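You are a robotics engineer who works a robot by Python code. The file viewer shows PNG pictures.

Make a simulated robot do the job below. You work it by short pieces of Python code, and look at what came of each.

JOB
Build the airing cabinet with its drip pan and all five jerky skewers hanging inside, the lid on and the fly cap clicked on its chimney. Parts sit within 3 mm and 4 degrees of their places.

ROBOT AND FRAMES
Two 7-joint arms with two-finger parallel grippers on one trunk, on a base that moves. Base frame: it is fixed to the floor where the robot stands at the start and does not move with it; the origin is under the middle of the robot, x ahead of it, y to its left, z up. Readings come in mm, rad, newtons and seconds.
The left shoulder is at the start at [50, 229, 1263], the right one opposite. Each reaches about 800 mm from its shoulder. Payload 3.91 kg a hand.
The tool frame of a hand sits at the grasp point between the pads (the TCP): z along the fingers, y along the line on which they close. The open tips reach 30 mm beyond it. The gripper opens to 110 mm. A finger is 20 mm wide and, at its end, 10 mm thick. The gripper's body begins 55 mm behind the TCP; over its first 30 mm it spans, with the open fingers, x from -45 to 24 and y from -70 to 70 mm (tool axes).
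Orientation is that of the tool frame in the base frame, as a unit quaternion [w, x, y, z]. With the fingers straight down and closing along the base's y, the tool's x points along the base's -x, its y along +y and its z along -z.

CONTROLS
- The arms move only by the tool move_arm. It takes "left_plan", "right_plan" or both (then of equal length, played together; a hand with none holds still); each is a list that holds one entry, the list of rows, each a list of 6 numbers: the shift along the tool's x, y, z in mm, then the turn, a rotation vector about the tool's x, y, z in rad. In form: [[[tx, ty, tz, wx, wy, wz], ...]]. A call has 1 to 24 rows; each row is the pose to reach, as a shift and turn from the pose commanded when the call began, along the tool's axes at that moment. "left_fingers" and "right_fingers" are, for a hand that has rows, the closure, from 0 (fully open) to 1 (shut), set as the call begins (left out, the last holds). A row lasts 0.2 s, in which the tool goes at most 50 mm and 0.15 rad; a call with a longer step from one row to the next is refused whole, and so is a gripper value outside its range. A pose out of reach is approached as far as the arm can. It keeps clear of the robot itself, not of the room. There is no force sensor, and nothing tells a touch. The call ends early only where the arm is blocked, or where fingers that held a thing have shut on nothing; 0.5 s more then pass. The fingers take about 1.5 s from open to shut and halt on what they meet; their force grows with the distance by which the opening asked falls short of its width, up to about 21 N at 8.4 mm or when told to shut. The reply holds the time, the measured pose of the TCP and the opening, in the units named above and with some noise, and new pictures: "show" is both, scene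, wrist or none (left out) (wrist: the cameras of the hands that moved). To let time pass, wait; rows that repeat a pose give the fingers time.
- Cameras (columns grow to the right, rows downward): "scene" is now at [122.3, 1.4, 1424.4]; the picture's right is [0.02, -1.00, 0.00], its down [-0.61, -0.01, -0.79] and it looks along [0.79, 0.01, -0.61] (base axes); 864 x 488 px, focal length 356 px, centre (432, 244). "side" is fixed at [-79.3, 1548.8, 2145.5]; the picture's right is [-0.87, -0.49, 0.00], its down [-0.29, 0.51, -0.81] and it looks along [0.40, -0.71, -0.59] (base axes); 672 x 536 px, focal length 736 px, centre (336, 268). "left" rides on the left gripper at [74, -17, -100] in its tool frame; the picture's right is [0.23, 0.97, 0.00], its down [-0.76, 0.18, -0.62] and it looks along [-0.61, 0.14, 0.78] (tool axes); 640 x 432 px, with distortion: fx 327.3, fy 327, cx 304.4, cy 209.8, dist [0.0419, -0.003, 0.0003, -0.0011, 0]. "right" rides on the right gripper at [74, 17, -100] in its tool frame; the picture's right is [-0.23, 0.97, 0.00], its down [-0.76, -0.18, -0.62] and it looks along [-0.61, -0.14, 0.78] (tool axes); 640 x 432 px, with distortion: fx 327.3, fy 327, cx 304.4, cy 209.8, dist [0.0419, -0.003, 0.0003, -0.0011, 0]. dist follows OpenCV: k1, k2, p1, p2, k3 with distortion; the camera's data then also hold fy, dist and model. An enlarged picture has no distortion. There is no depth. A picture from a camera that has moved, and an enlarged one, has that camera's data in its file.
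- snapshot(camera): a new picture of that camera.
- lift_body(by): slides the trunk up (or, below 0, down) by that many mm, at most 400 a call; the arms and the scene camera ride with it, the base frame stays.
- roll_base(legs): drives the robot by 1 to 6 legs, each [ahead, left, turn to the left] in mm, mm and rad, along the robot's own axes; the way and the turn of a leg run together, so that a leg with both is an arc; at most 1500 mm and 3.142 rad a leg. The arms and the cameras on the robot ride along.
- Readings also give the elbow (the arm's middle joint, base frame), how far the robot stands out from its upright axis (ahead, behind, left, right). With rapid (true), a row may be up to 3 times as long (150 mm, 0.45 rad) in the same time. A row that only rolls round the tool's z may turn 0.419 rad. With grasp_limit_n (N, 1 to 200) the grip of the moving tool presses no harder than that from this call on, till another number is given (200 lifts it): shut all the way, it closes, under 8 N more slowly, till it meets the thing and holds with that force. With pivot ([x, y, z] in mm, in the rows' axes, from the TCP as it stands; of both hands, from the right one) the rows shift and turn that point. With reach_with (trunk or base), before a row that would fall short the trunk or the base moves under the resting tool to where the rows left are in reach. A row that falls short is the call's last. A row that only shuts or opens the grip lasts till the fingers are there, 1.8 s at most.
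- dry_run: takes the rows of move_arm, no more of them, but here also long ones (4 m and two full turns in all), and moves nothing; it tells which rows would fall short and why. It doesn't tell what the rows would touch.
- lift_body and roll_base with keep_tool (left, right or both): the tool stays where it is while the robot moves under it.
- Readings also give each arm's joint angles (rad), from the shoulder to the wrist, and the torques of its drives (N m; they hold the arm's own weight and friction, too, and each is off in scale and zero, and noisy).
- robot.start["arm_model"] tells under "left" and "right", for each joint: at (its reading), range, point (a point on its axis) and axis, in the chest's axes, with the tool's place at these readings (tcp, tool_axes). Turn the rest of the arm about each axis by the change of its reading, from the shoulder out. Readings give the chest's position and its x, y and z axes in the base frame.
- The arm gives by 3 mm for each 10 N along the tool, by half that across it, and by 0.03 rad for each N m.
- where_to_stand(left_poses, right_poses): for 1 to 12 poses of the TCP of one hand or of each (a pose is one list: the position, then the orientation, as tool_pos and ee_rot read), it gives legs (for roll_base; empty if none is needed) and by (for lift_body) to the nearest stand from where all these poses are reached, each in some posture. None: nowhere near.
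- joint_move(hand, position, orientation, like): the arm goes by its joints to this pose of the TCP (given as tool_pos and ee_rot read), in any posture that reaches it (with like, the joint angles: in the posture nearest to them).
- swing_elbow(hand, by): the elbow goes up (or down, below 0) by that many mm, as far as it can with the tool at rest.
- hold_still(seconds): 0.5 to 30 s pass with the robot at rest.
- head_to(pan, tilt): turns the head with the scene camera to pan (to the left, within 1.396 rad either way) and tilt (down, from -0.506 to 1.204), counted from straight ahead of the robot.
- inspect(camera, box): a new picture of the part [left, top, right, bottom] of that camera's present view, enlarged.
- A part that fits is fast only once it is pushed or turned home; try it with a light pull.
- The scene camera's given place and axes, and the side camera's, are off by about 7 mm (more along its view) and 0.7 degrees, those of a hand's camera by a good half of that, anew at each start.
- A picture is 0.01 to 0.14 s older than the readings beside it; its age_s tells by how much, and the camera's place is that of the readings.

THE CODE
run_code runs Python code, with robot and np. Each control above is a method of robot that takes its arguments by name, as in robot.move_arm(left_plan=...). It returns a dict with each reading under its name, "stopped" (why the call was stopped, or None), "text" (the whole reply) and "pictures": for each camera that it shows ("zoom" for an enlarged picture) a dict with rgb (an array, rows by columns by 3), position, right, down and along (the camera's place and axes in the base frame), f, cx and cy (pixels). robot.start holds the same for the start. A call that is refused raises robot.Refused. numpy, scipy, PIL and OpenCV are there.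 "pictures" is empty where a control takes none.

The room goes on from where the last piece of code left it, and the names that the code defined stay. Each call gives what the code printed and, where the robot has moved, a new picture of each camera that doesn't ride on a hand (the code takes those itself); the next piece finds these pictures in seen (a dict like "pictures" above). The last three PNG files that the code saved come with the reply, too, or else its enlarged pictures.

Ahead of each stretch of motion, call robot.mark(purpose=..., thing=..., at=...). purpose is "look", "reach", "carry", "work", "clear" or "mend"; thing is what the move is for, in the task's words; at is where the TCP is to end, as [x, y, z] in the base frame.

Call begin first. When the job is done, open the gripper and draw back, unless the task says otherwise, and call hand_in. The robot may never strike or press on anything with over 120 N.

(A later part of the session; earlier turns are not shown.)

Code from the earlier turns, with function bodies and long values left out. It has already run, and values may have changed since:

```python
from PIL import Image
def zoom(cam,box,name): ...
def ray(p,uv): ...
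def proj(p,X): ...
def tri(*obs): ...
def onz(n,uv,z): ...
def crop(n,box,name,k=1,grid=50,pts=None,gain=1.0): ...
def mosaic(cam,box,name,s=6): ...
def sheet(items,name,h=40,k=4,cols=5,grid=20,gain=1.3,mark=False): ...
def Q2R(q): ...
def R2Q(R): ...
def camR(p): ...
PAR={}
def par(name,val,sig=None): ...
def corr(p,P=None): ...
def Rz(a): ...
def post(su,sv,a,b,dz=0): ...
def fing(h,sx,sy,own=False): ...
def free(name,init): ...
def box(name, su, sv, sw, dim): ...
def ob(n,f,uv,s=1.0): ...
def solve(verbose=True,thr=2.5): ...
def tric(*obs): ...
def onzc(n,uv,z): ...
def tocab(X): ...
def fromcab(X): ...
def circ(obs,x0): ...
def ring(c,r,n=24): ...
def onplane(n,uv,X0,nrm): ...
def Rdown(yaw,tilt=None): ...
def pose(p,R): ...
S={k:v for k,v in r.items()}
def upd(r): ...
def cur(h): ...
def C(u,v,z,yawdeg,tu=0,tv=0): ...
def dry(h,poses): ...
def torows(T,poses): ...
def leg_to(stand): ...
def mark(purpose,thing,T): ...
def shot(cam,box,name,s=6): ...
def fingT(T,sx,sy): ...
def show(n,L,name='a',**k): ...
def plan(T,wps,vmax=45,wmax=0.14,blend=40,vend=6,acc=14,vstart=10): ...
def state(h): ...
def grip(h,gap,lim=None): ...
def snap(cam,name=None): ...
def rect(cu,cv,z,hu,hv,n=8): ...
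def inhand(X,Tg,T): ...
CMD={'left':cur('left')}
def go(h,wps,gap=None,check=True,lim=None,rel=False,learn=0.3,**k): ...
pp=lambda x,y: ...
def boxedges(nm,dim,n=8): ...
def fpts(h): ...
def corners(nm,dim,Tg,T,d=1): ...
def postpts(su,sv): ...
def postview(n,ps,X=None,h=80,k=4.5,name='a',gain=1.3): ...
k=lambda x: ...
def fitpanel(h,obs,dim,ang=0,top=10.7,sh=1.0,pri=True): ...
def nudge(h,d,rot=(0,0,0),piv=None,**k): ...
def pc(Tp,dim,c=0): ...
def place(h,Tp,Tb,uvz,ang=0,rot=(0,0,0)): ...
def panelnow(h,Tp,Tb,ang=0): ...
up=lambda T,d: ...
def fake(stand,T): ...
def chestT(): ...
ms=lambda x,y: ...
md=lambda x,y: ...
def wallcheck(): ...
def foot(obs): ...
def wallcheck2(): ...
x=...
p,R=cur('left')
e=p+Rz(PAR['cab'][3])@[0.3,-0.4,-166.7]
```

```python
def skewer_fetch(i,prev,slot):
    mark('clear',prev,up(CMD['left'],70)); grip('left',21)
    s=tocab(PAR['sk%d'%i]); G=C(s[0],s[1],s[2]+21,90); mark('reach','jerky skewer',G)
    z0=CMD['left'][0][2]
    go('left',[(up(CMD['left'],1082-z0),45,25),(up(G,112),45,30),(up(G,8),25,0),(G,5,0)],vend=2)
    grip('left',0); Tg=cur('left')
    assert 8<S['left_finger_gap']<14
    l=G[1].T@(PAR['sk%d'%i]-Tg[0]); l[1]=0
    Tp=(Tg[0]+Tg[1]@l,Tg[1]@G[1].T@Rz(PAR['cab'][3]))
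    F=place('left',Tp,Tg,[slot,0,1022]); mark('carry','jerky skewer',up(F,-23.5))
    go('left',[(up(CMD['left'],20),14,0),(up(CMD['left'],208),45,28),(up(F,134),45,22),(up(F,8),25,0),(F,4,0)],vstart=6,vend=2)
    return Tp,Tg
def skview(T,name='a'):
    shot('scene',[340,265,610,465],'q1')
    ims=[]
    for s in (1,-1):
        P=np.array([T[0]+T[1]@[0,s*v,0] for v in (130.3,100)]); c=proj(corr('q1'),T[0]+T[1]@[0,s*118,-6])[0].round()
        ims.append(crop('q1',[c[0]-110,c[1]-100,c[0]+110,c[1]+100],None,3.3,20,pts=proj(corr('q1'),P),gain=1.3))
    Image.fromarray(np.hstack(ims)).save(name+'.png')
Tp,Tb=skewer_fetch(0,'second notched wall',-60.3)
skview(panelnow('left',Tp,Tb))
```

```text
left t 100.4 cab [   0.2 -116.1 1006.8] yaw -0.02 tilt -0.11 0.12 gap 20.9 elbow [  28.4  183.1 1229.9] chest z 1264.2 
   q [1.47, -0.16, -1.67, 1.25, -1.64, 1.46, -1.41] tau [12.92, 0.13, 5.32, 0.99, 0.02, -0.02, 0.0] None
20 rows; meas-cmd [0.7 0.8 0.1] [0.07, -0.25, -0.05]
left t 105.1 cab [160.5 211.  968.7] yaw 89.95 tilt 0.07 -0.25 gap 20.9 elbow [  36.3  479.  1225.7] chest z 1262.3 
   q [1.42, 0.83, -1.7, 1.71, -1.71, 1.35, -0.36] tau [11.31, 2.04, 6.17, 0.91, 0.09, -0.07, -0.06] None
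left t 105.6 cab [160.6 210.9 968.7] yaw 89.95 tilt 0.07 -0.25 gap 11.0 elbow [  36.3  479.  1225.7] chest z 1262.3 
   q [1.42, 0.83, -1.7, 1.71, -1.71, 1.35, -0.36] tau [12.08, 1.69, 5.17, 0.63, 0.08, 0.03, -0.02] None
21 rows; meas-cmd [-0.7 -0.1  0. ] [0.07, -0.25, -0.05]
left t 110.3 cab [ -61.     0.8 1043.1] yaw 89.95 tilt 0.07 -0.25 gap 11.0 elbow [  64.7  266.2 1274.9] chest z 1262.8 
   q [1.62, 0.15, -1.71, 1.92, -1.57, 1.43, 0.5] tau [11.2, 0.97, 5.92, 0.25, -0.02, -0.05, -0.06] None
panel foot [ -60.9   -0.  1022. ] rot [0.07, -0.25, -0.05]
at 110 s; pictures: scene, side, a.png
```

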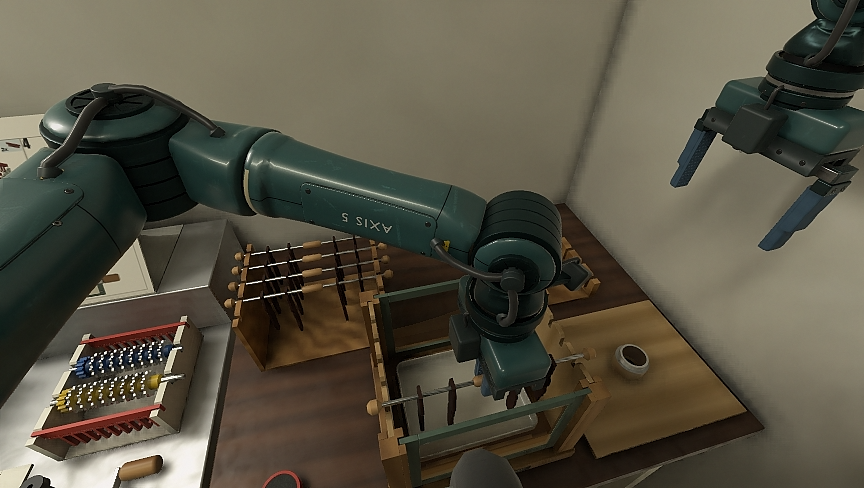

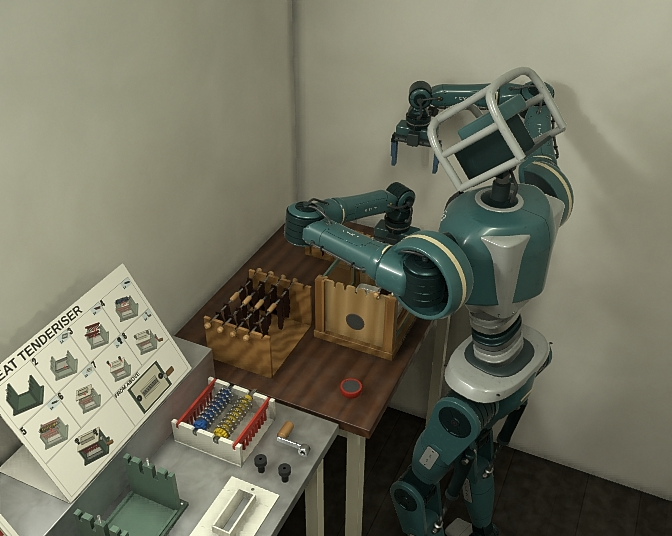

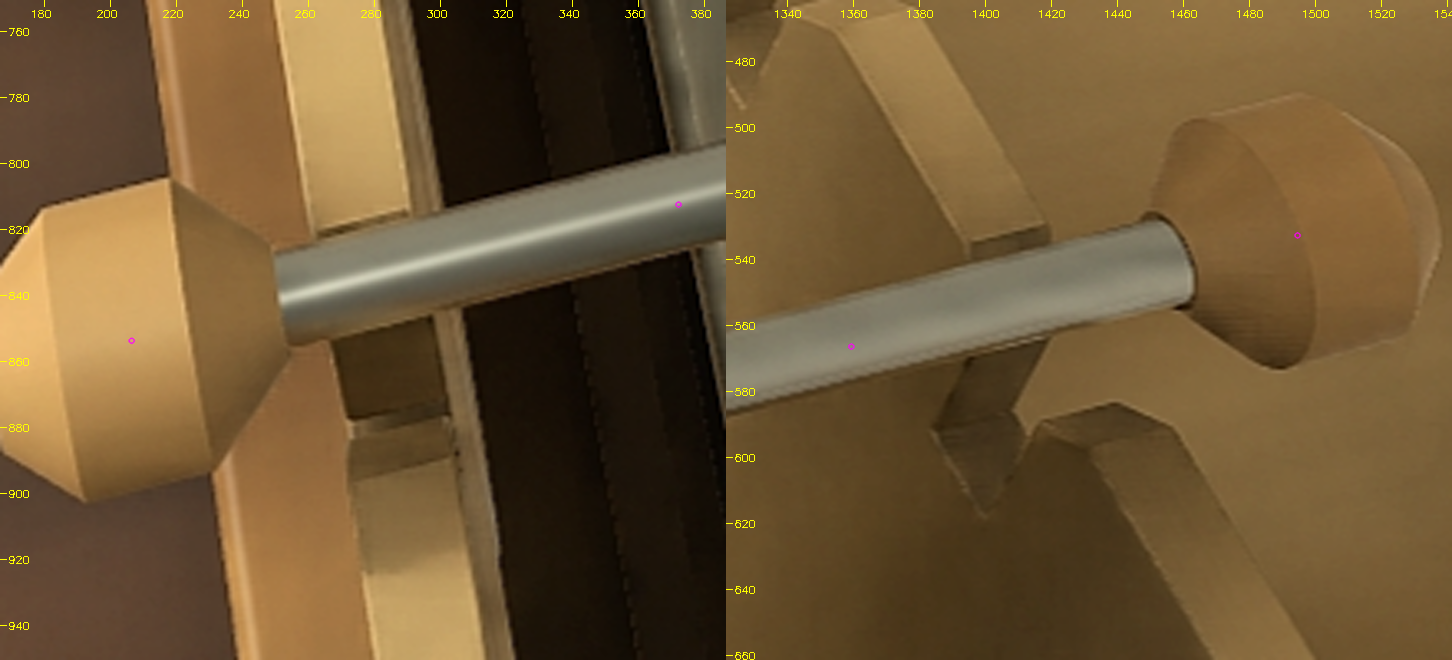

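```python
nl=np.mean([tocab(onzc('q1',uv,1012.8)) for uv in [(262,821),(290,814),(274,896),(304,889)]],0)
nr=np.mean([tocab(onzc('q1',uv,1012.8)) for uv in [(1395,535),(1419,529),(1432,597),(1457,591)]],0); print(nl,nr)
NU=(nl[0]+nr[0])/2+60; print(NU)
def skewer_set(slot,du=0,dv=0):
    m=tocab(panelnow('left',Tp,Tb)[0])+[du,dv,0]; p,R=cur('left'); Rc=Rz(PAR['cab'][3])
    d=np.array([0.8*(slot+NU-m[0]),0.8*(0-m[1]),0])
    go('left',[((p+Rc@(d+[0,0,-9]),R),4,0),((p+Rc@(d+[0,0,999.6-m[2]]),R),3,0)],rel=True,vstart=3,vend=2,acc=2)
    skview(panelnow('left',Tp,Tb))
assert abs(NU)<1.5
skewer_set(-60,0.3,0.3)
```

```text
[ -60.2  117.2 1012.8] [ -59.4 -118.4 1012.8]
0.1952030787314314
panel foot [ -60.9   -0.  1022. ] rot [0.07, -0.25, -0.05]
7 rows; meas-cmd [-1.   0.4  2.5] [0.05, -0.17, -0.03]
left t 111.9 cab [ -60.9    1.  1023.2] yaw 89.95 tilt 0.07 -0.25 gap 11.0 elbow [  64.5  266.5 1261.3] chest z 1262.8 
   q [1.58, 0.14, -1.75, 1.91, -1.62, 1.4, 0.5] tau [10.33, 0.1, 5.22, -0.11, -0.01, 0.07, -0.06] None
panel foot [ -60.9    0.2 1002.1] rot [0.07, -0.25, -0.05]
at 112 s; pictures: scene, side, a.png
```

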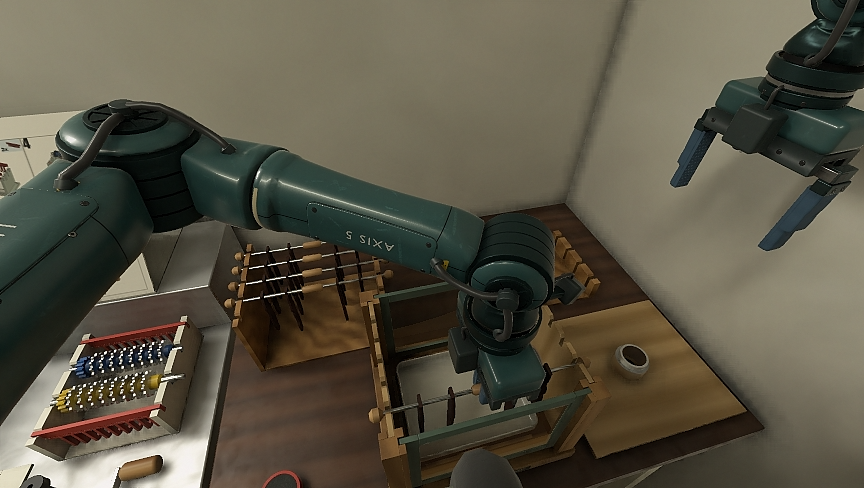

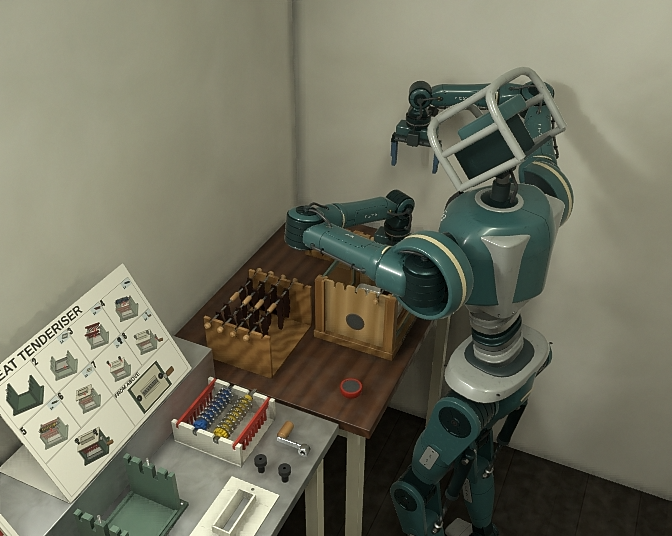

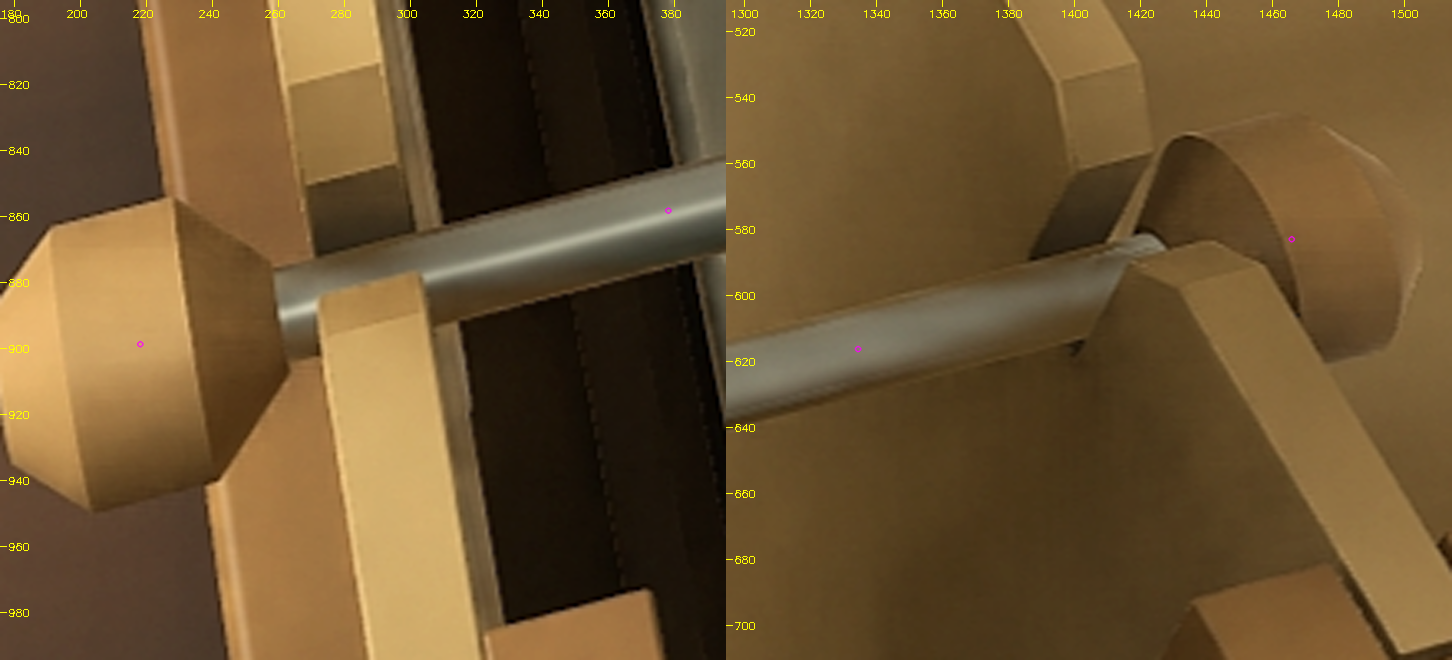

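```python
Tp,Tb=skewer_fetch(1,'jerky skewer',-30+NU)
skview(panelnow('left',Tp,Tb))
```

```text
left t 112.5 cab [ -61.4    1.3 1022.3] yaw 89.95 tilt 0.07 -0.25 gap 21.1 elbow [  64.5  266.5 1261.3] chest z 1262.8 
   q [1.58, 0.14, -1.75, 1.91, -1.62, 1.4, 0.51] tau [10.45, 0.23, 5.46, 0.08, -0.05, 0.04, -0.04] None
16 rows; meas-cmd [-0.9  0.5 -1.7] [0.01, 0.16, -0.05]
left t 116.1 cab [196.3 210.7 967. ] yaw 89.95 tilt 0.01 0.16 gap 21.1 elbow [  46.4  460.6 1238.1] chest z 1262.1 
   q [1.48, 0.77, -1.78, 1.54, -1.62, 1.3, -0.48] tau [12.56, 0.42, 5.44, 0.57, -0.02, -0.01, -0.01] None
left t 116.6 cab [196.6 210.7 967. ] yaw 89.95 tilt 0.08 0.08 gap 11.1 elbow [  46.4  460.6 1238.1] chest z 1262.1 
   q [1.48, 0.77, -1.78, 1.54, -1.62, 1.3, -0.48] tau [12.46, 1.19, 5.75, 0.27, 0.2, 0.18, 0.09] None
21 rows; meas-cmd [-0.2  1.  -1.6] [0.01, 0.16, -0.05]
left t 121.1 cab [ -30.     1.4 1039.7] yaw 89.95 tilt 0.01 0.16 gap 11.1 elbow [  65.4  278.2 1290.9] chest z 1263.3 
   q [1.68, 0.18, -1.78, 1.85, -1.52, 1.36, 0.4] tau [11.86, 0.38, 6.02, -0.35, -0.02, -0.01, -0.01] None
panel foot [ -30.     1.  1020.4] rot [0.01, 0.16, -0.05]
at 121 s; pictures: scene, side, a.png
```

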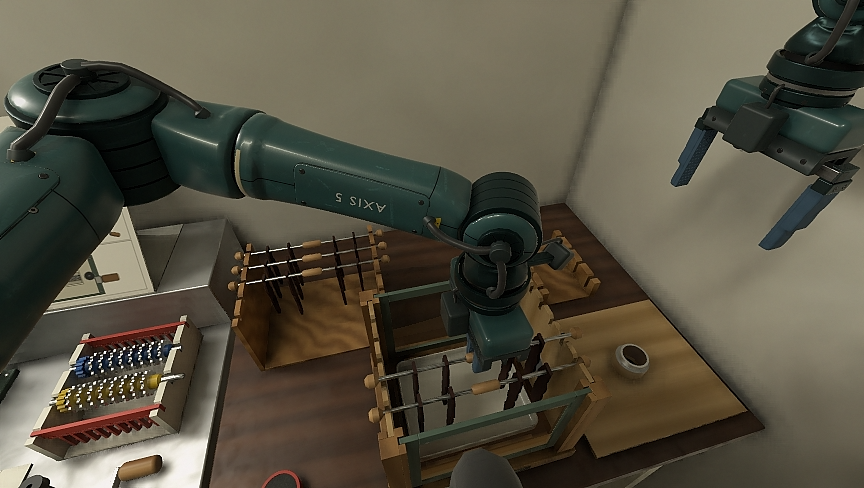

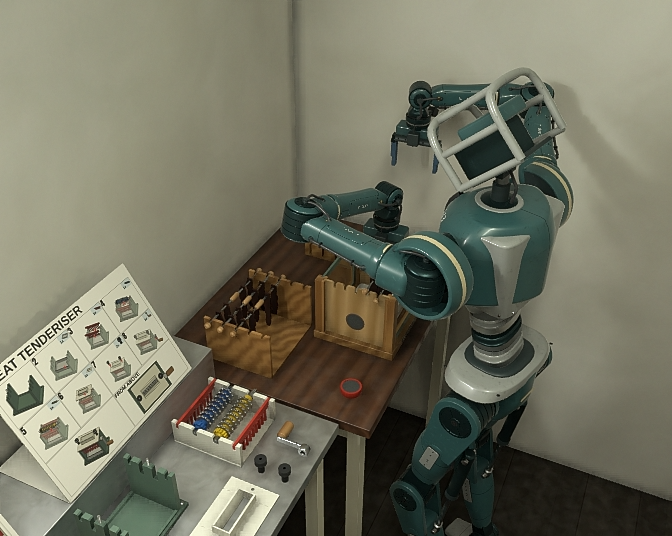

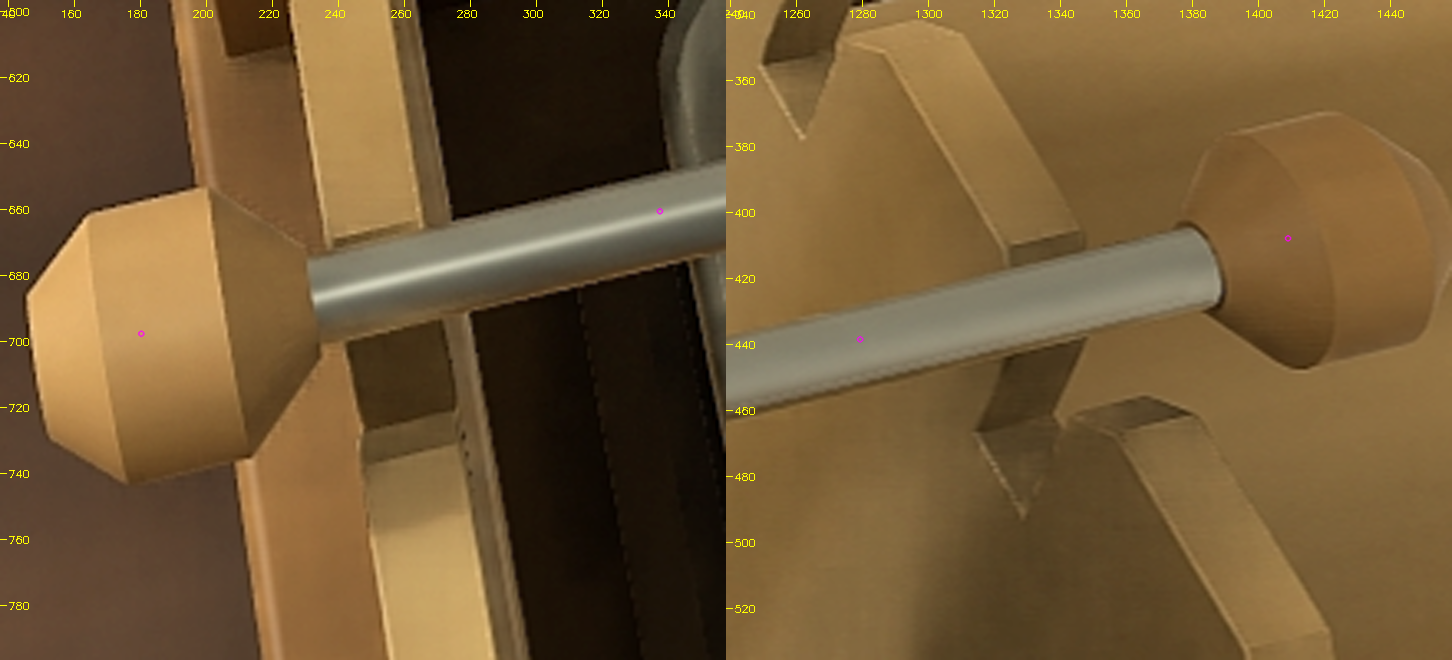

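```python
skewer_set(-30,0,-1.3)
```

```text
panel foot [ -30.     1.  1020.4] rot [0.01, 0.16, -0.05]
7 rows; meas-cmd [0.6 0.4 0.3] [-0.16, 0.12, -0.03]
left t 122.8 cab [ -29.     1.5 1020.3] yaw 89.95 tilt -0.16 0.17 gap 11.1 elbow [  65.2  280.1 1280.1] chest z 1263.3 
   q [1.64, 0.18, -1.81, 1.85, -1.56, 1.33, 0.4] tau [11.16, 1.05, 5.52, 0.31, -0.09, 0.14, -0.07] None
panel foot [ -29.     0.9 1001. ] rot [-0.16, 0.17, -0.05]
at 123 s; pictures: scene, side, a.png
```

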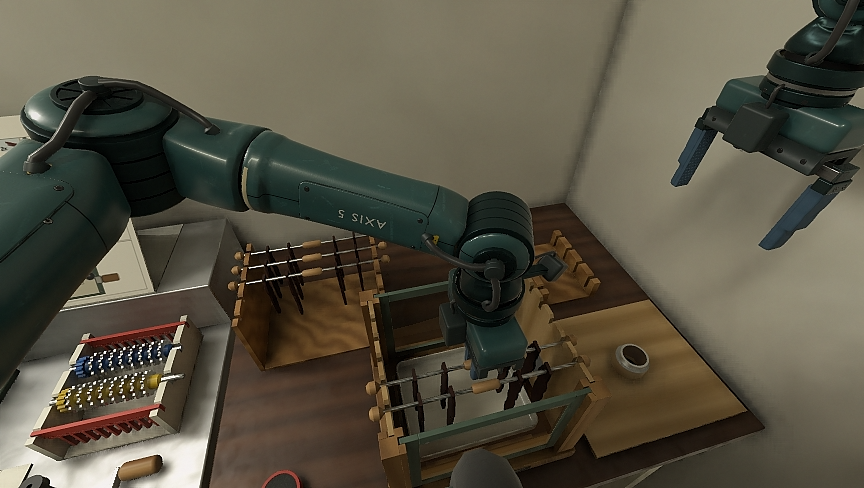

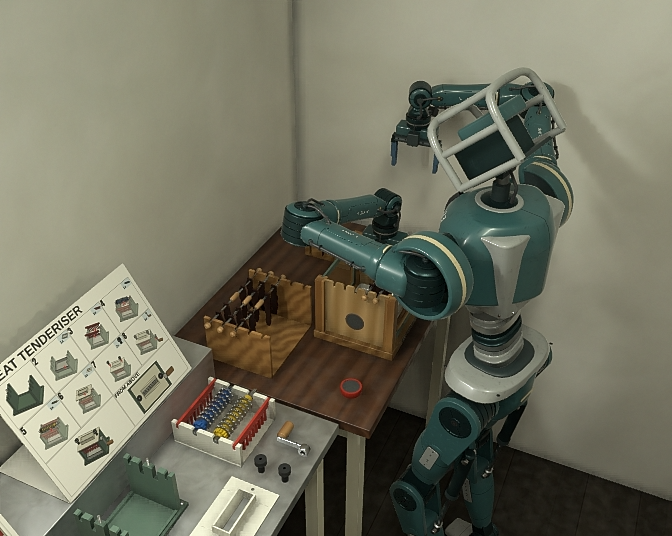

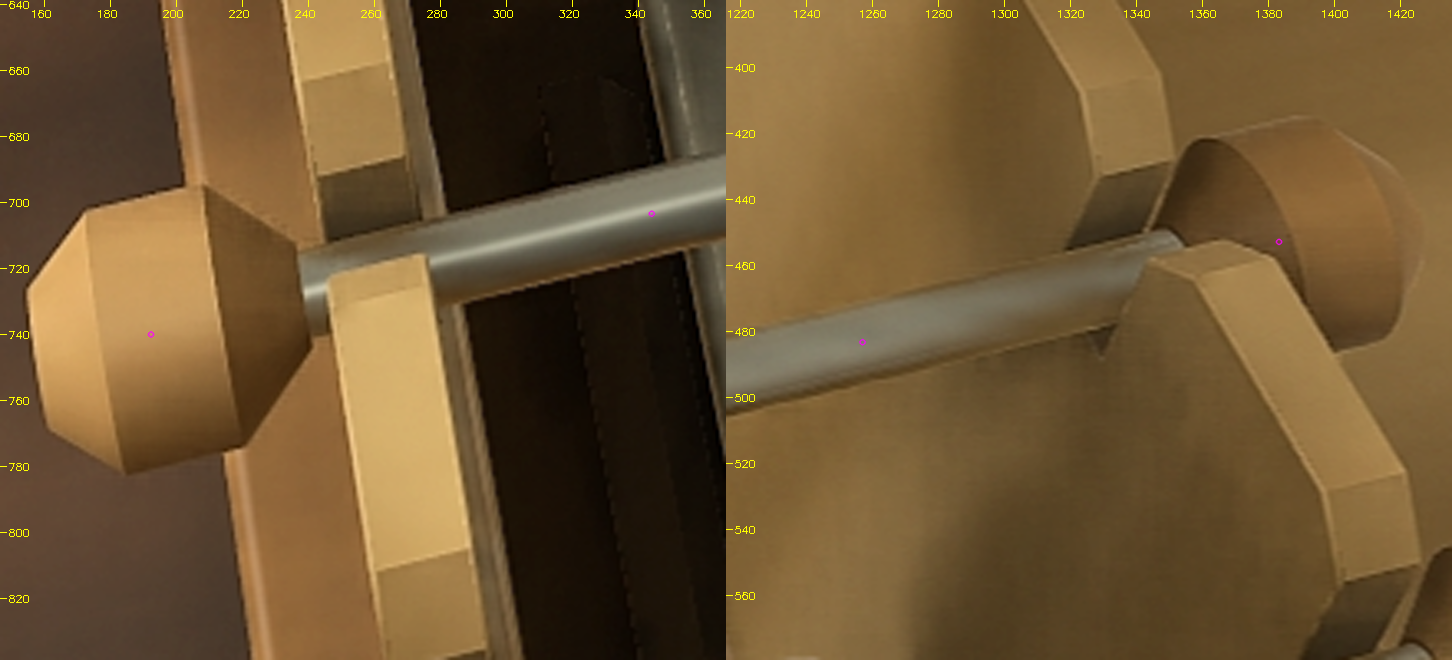

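```python
NU=0.4
Tp,Tb=skewer_fetch(2,'jerky skewer',0+NU)
skview(panelnow('left',Tp,Tb))
```

```text
left t 123.4 cab [ -29.     1.5 1020.2] yaw 90.11 tilt 0.25 0.07 gap 20.9 elbow [  64.7  274.6 1280.3] chest z 1263.3 
   q [1.65, 0.17, -1.81, 1.84, -1.56, 1.34, 0.4] tau [11.65, 0.34, 5.78, -0.15, 0.15, 0.1, -0.05] None
16 rows; meas-cmd [ 0.2 -0.   1.5] [0.33, 0.15, 0.11]
left t 126.9 cab [235.  210.2 970.3] yaw 90.11 tilt 0.33 0.15 gap 20.9 elbow [  55.9  436.4 1246.9] chest z 1263.0 
   q [1.52, 0.68, -1.84, 1.35, -1.54, 1.28, -0.6] tau [13.74, 0.79, 5.46, -0.47, 0.03, -0.02, 0.03] None
left t 127.7 cab [235.1 210.2 970.4] yaw 90.11 tilt 0.41 0.06 gap 10.8 elbow [  53.5  433.7 1245.2] chest z 1263.0 
   q [1.52, 0.68, -1.84, 1.35, -1.54, 1.27, -0.6] tau [13.79, 0.58, 4.98, 0.14, 0.08, 0.0, -0.05] None
22 rows; meas-cmd [ 0.2 -0.6  0.7] [0.33, 0.15, 0.11]
left t 132.6 cab [   0.6   -0.6 1045.3] yaw 90.11 tilt 0.33 0.15 gap 10.8 elbow [  65.7  284.4 1304.6] chest z 1263.2 
   q [1.72, 0.19, -1.81, 1.78, -1.47, 1.34, 0.29] tau [12.14, 1.77, 5.75, -0.57, -0.01, 0.0, 0.02] None
panel foot [   0.6   -0.5 1022.7] rot [0.33, 0.15, 0.11]
at 133 s; pictures: scene, side, a.png
```

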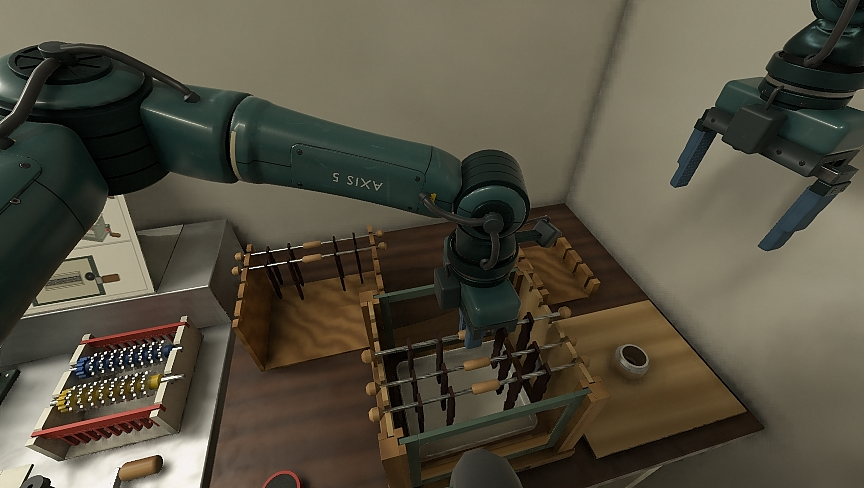

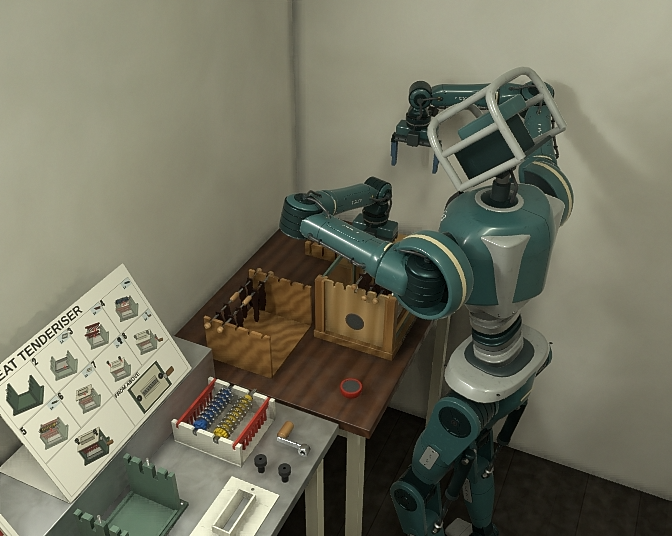

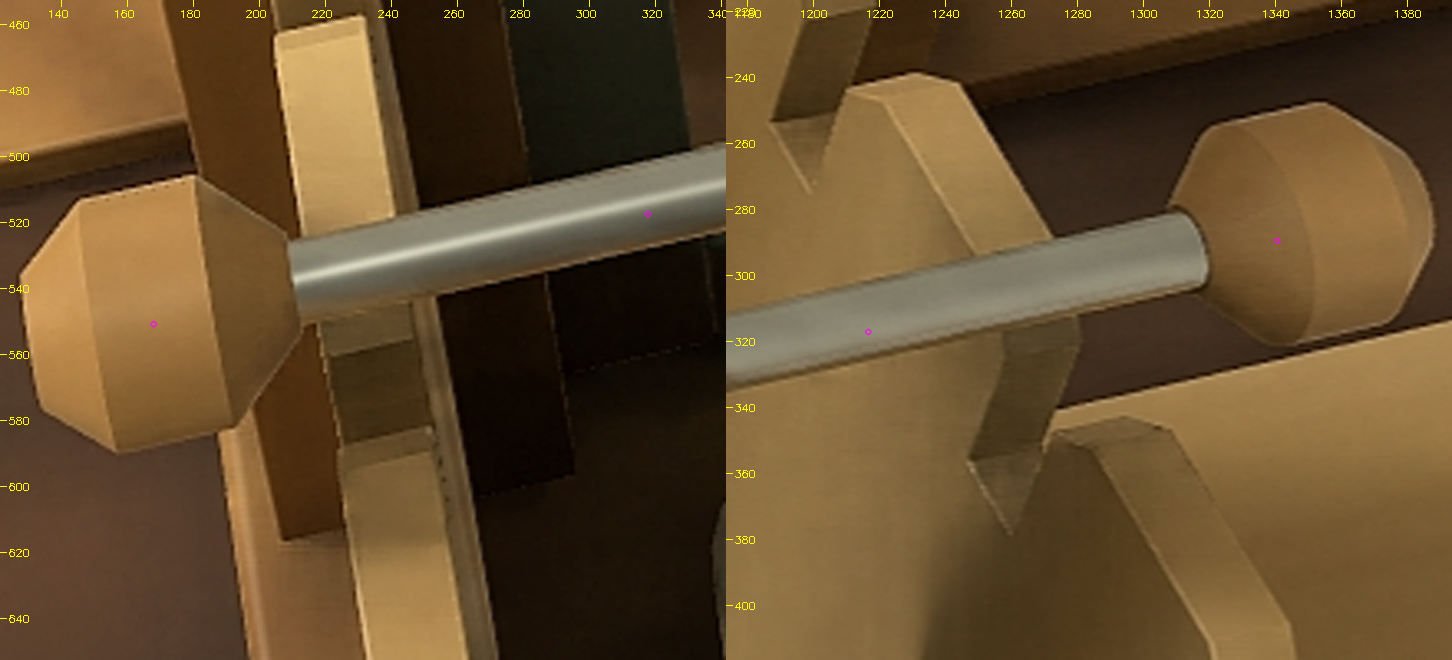

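```python
skewer_set(0,0.5,0)
```

```text
panel foot [   0.6   -0.5 1022.7] rot [0.33, 0.15, 0.11]
8 rows; meas-cmd [-1.5 -0.4 -0.3] [0.23, 0.1, 0.08]
left t 134.5 cab [  -1.5   -0.4 1021.4] yaw 90.11 tilt 0.33 0.15 gap 10.8 elbow [  62.8  280.7 1294.1] chest z 1263.2 
   q [1.68, 0.18, -1.85, 1.77, -1.51, 1.31, 0.3] tau [11.79, 0.71, 6.02, -0.46, -0.04, -0.04, 0.01] None
panel foot [ -1.6  -0.2 998.8] rot [0.33, 0.15, 0.11]
at 135 s; pictures: scene, side, a.png
```

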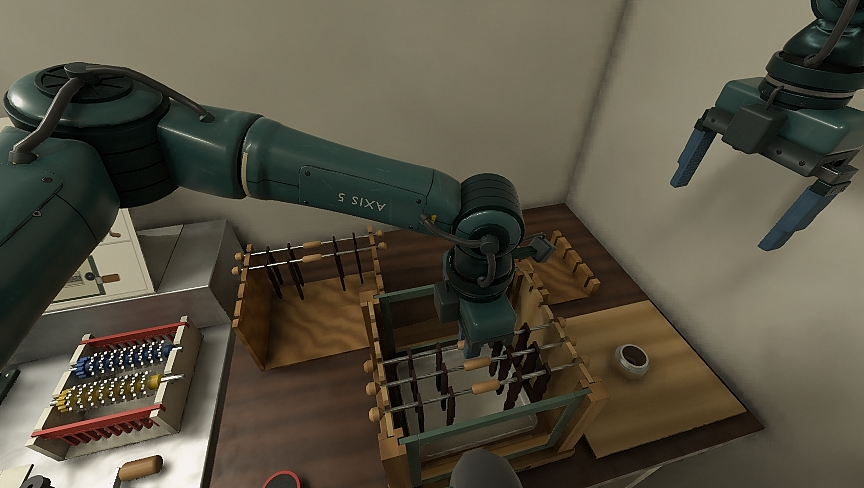

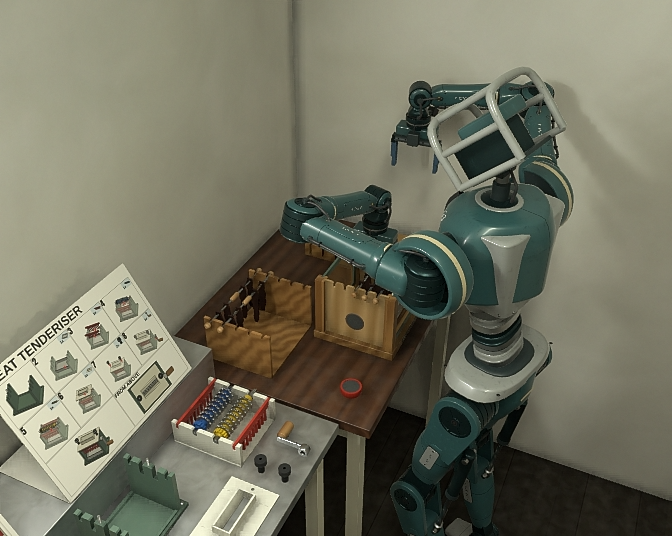

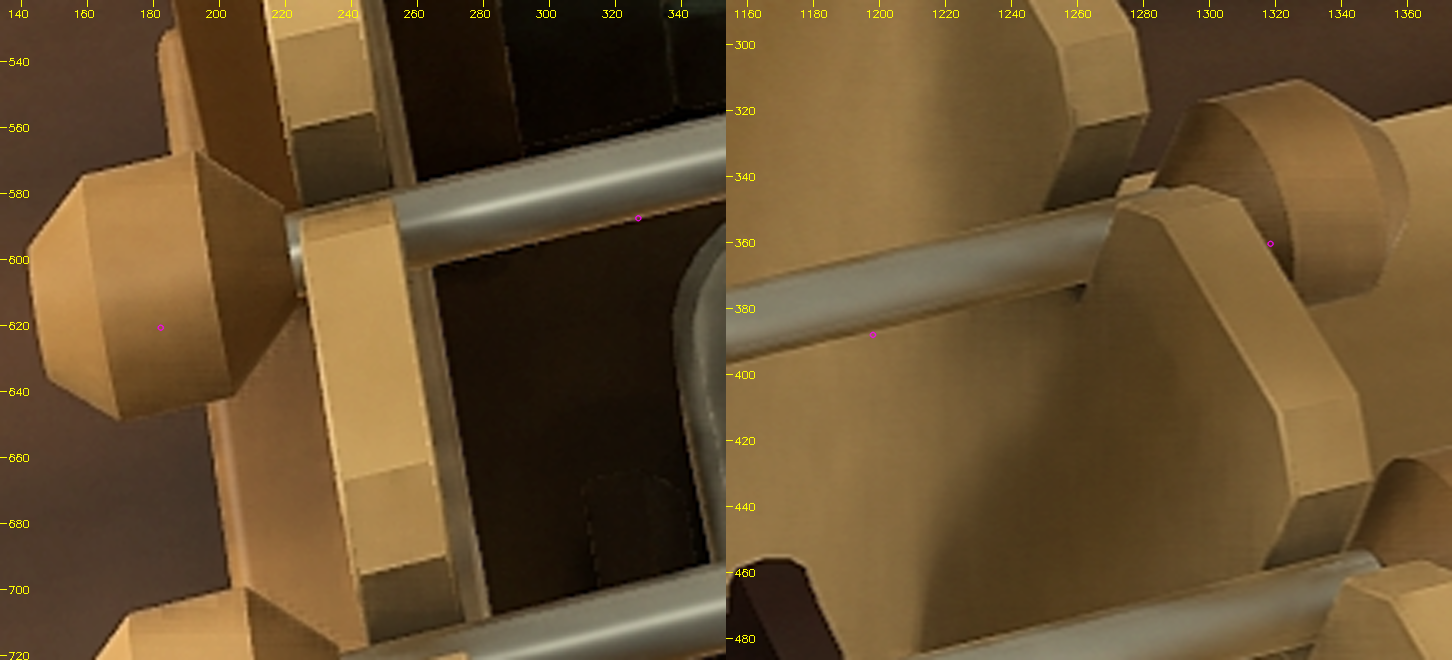

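```python
Tp,Tb=skewer_fetch(3,'jerky skewer',30+NU)
skview(panelnow('left',Tp,Tb))
```

```text
left t 135.1 cab [  -1.5   -0.4 1021.4] yaw 90.11 tilt 0.33 0.15 gap 21.1 elbow [  62.8  280.7 1294.1] chest z 1263.2 
   q [1.68, 0.18, -1.85, 1.77, -1.51, 1.31, 0.3] tau [12.15, 1.03, 5.39, -0.49, 0.05, 0.03, 0.01] None
17 rows; meas-cmd [-0.9  0.7 -1. ] [-0.08, -0.08, -0.05]
left t 138.8 cab [271.5 210.8 967.7] yaw 89.95 tilt -0.08 -0.08 gap 21.1 elbow [  62.7  409.4 1244.2] chest z 1263.1 
   q [1.52, 0.6, -1.85, 1.13, -1.48, 1.27, -0.74] tau [14.32, 0.96, 4.91, -0.73, -0.03, -0.05, -0.01] None
left t 139.6 cab [271.9 211.8 966.7] yaw 89.95 tilt -0.08 -0.08 gap 11.0 elbow [  60.5  411.6 1243.2] chest z 1263.1 
   q [1.52, 0.6, -1.85, 1.13, -1.48, 1.27, -0.74] tau [14.45, 0.93, 5.22, -0.51, 0.01, 0.08, -0.01] None
22 rows; meas-cmd [ 0.5 -2.5  0.1] [-0.08, -0.08, -0.05]
left t 144.4 cab [  30.9   -0.8 1041.1] yaw 89.95 tilt -0.08 -0.08 gap 11.0 elbow [  64.4  287.6 1307.4] chest z 1263.4 
   q [1.73, 0.21, -1.85, 1.7, -1.44, 1.3, 0.19] tau [12.67, 0.96, 5.69, -1.14, -0.05, 0.01, -0.06] None
panel foot [  31.    -2.5 1022.1] rot [-0.08, -0.08, -0.05]
at 144 s; pictures: scene, side, a.png
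```

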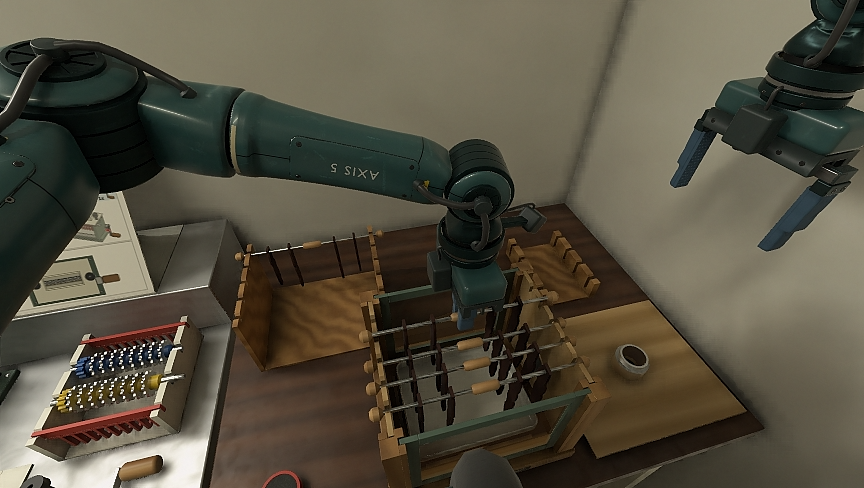

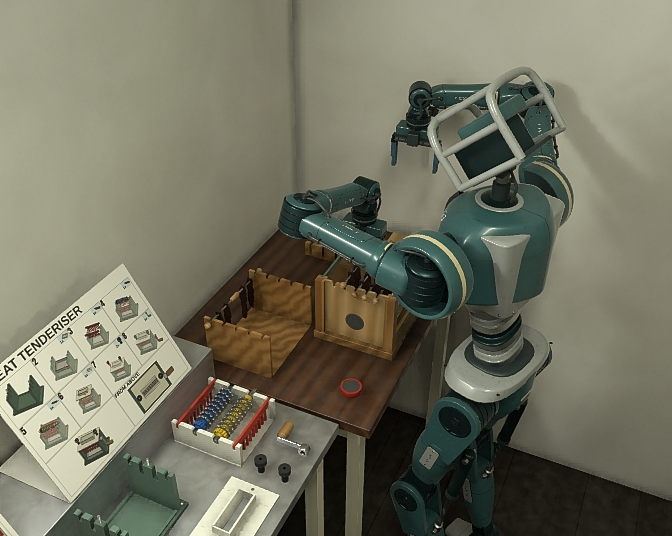

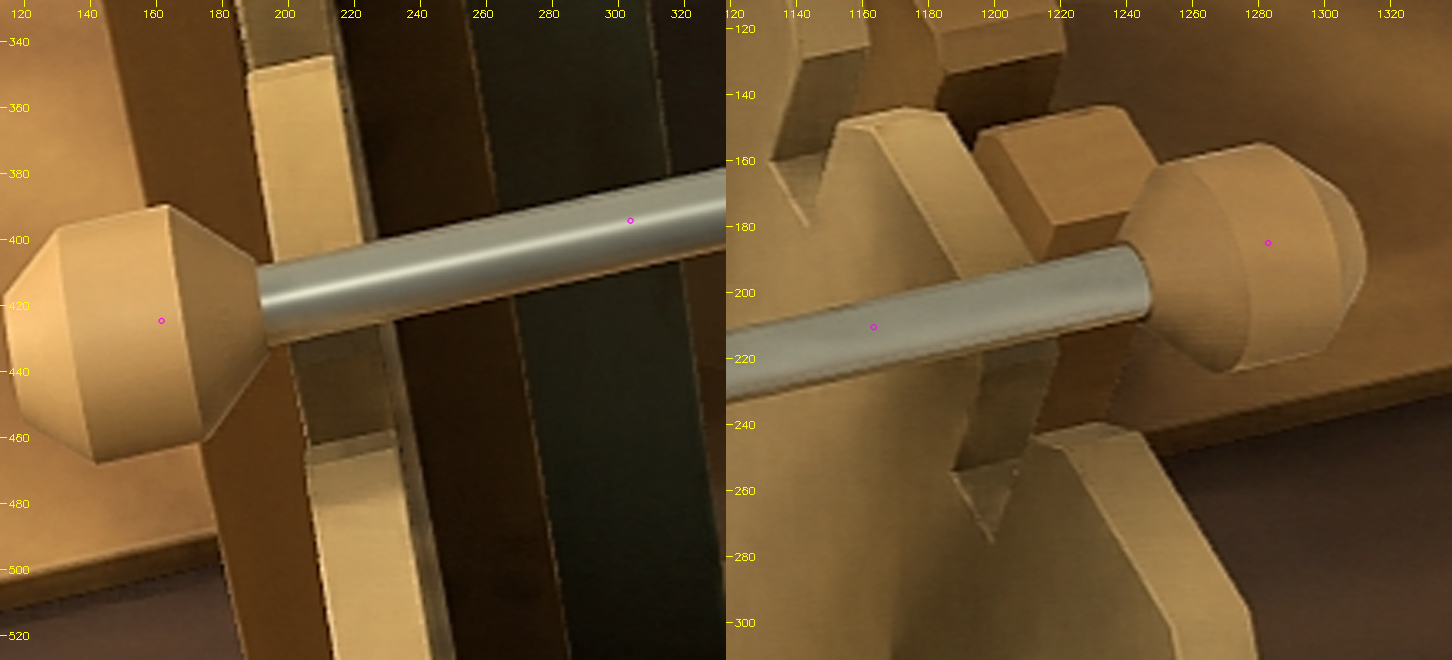

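```python
skewer_set(30,-0.4,2.1)
```

```text
panel foot [  31.    -2.5 1022.1] rot [-0.08, -0.08, -0.05]
7 rows; meas-cmd [1.2 1.7 1.9] [-0.07, -0.22, -0.03]
left t 146.0 cab [  31.7    3.  1020.5] yaw 89.95 tilt -0.09 -0.24 gap 11.0 elbow [  65.2  288.4 1298.5] chest z 1262.9 
   q [1.71, 0.2, -1.89, 1.69, -1.47, 1.26, 0.19] tau [10.45, 1.02, 4.28, -0.64, -0.12, -0.32, 0.01] None
panel foot [  31.7    1.3 1001.5] rot [-0.09, -0.24, -0.05]
at 146 s; pictures: scene, side, a.png
```

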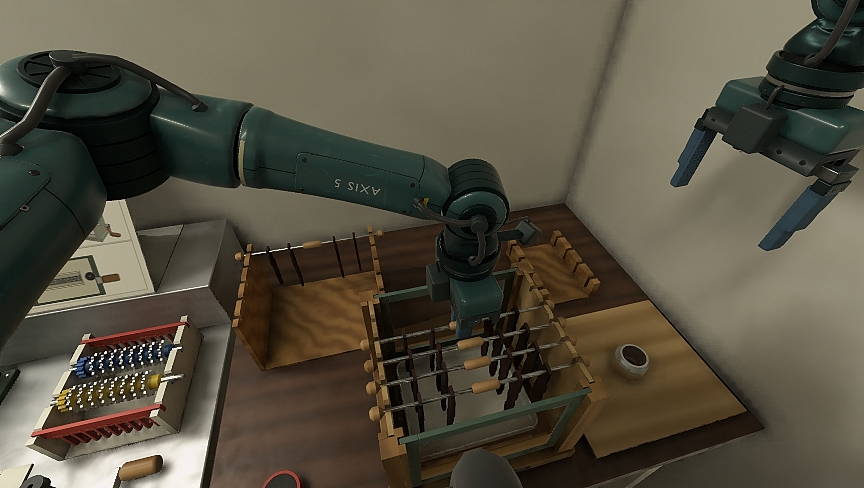

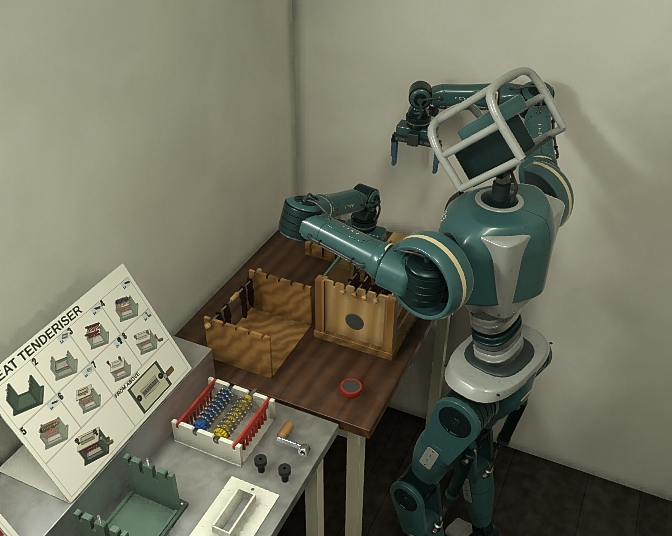

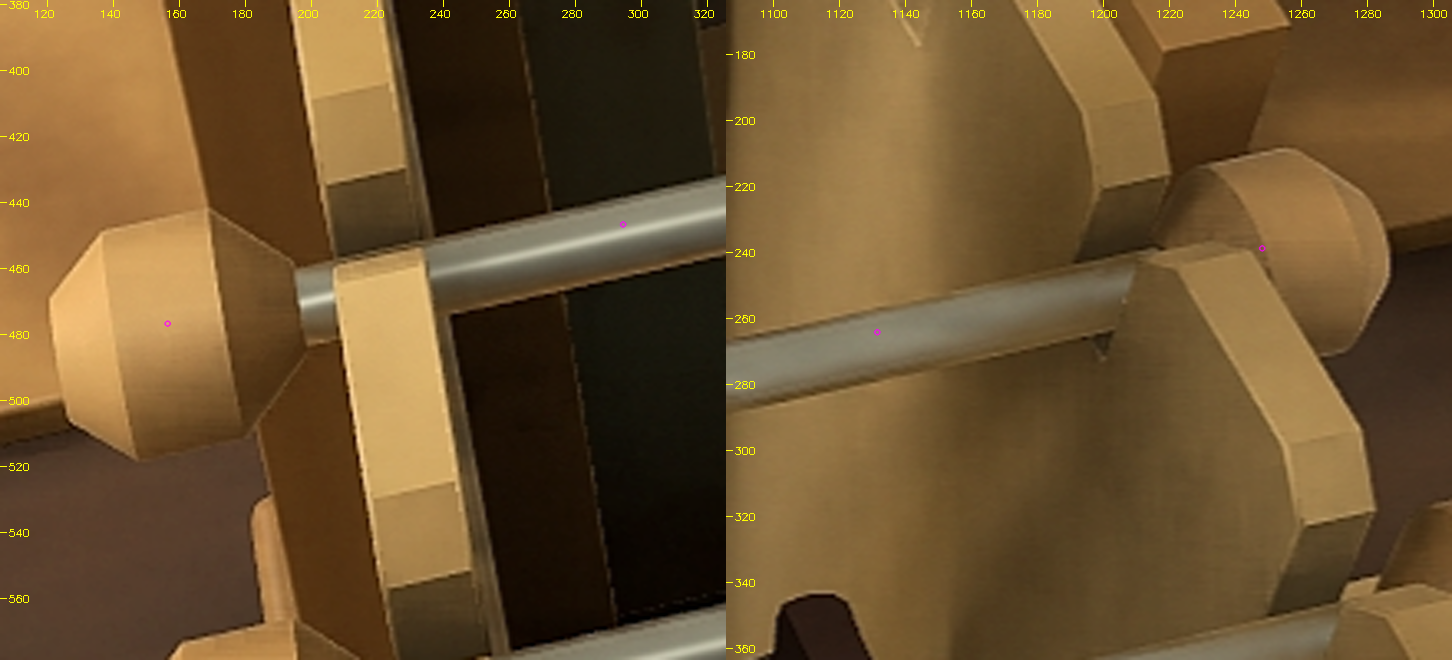

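```python
Tp,Tb=skewer_fetch(4,'jerky skewer',60+NU)
skview(panelnow('left',Tp,Tb))
```

```text
left t 146.6 cab [  31.1    1.9 1019. ] yaw 89.95 tilt -0.09 -0.24 gap 20.8 elbow [  65.7  286.7 1298.7] chest z 1262.8 
   q [1.7, 0.2, -1.9, 1.69, -1.48, 1.26, 0.19] tau [12.36, 0.96, 5.74, -0.18, 0.01, 0.03, 0.0] None
17 rows; meas-cmd [-0.2 -2.4 -0.3] [-0.0, -0.0, -0.05]
left t 150.5 cab [309.6 207.6 968.4] yaw 89.95 tilt 0.00 0.00 gap 20.8 elbow [  72.5  373.5 1238.5] chest z 1262.7 
   q [1.5, 0.48, -1.86, 0.85, -1.4, 1.29, -0.91] tau [15.85, 1.2, 4.05, -1.18, -0.01, -0.06, -0.05] None
left t 151.4 cab [309.6 209.1 967.9] yaw 89.95 tilt 0.00 0.00 gap 11.0 elbow [  72.5  373.5 1238.5] chest z 1262.7 
   q [1.5, 0.48, -1.86, 0.85, -1.4, 1.29, -0.91] tau [15.61, 0.66, 4.23, -0.74, 0.04, 0.07, -0.03] None
22 rows; meas-cmd [0.3 0.1 1.2] [0.0, 0.0, -0.21]
left t 156.1 cab [  60.7   -0.8 1043.4] yaw 89.79 tilt 0.00 0.00 gap 11.0 elbow [  65.2  288.  1310.8] chest z 1262.5 
   q [1.75, 0.21, -1.88, 1.6, -1.4, 1.29, 0.08] tau [13.29, 0.76, 5.42, -1.18, -0.01, 0.08, 0.02] None
panel foot [  60.7    0.1 1023.2] rot [0.0, 0.0, -0.21]
at 156 s; pictures: scene, side, a.png
```

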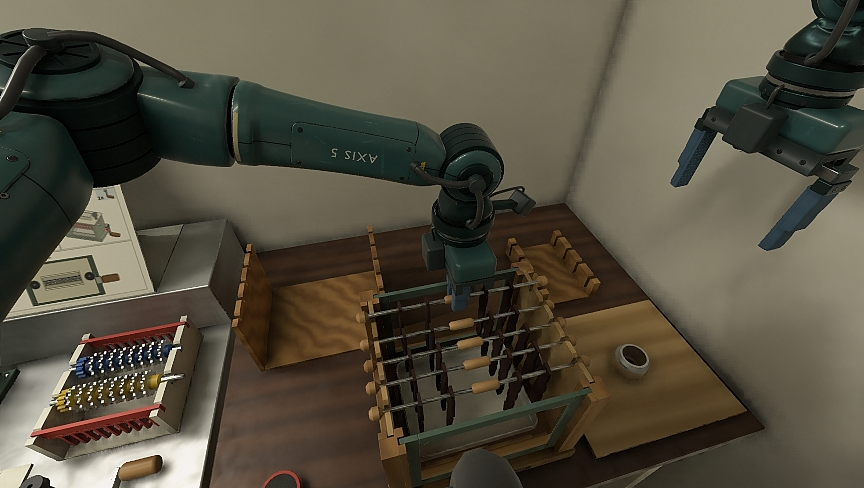

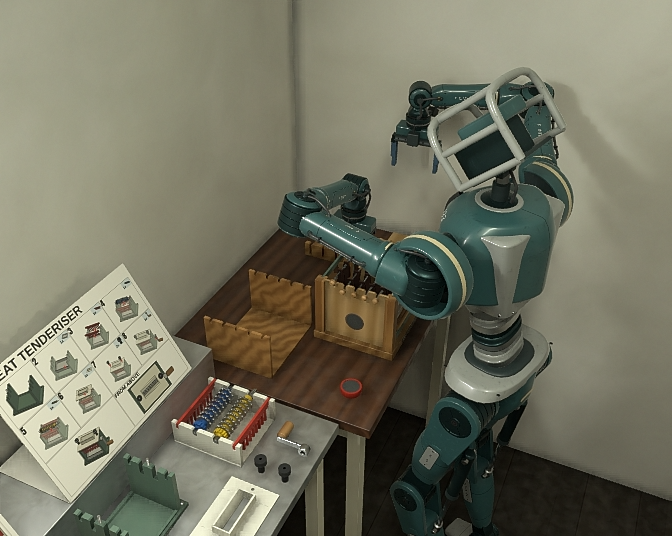

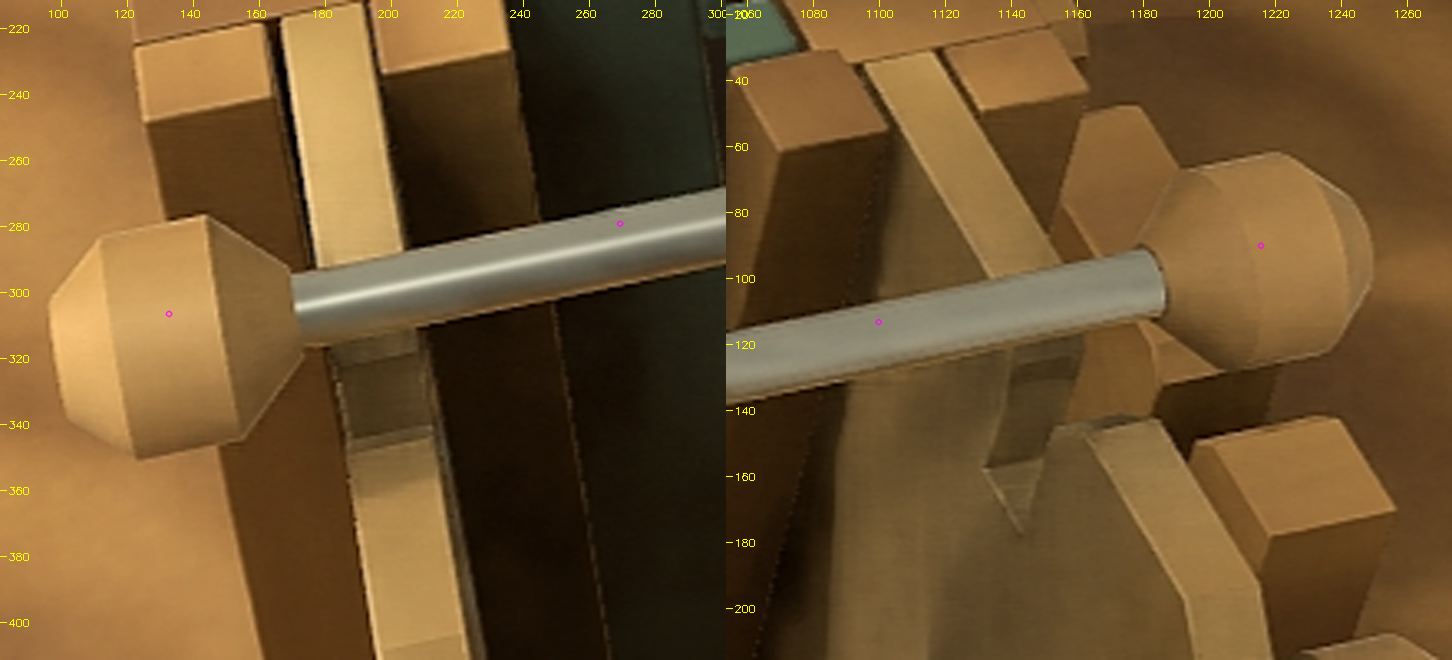

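```python
skewer_set(60,-0.8,0)
```

```text
panel foot [  60.7    0.1 1023.2] rot [0.0, 0.0, -0.21]
8 rows; meas-cmd [-0.8  0.   2.5] [-0.08, -0.08, 0.01]
left t 158.0 cab [  60.    -0.9 1021.4] yaw 89.95 tilt -0.08 -0.08 gap 11.0 elbow [  65.4  288.  1298.3] chest z 1262.6 
   q [1.71, 0.2, -1.91, 1.6, -1.43, 1.26, 0.09] tau [10.72, 0.2, 3.72, -0.94, -0.14, -0.27, 0.01] None
panel foot [  60.1   -0.1 1001.2] rot [-0.08, -0.08, -0.05]
at 158 s; pictures: scene, side, a.png
```

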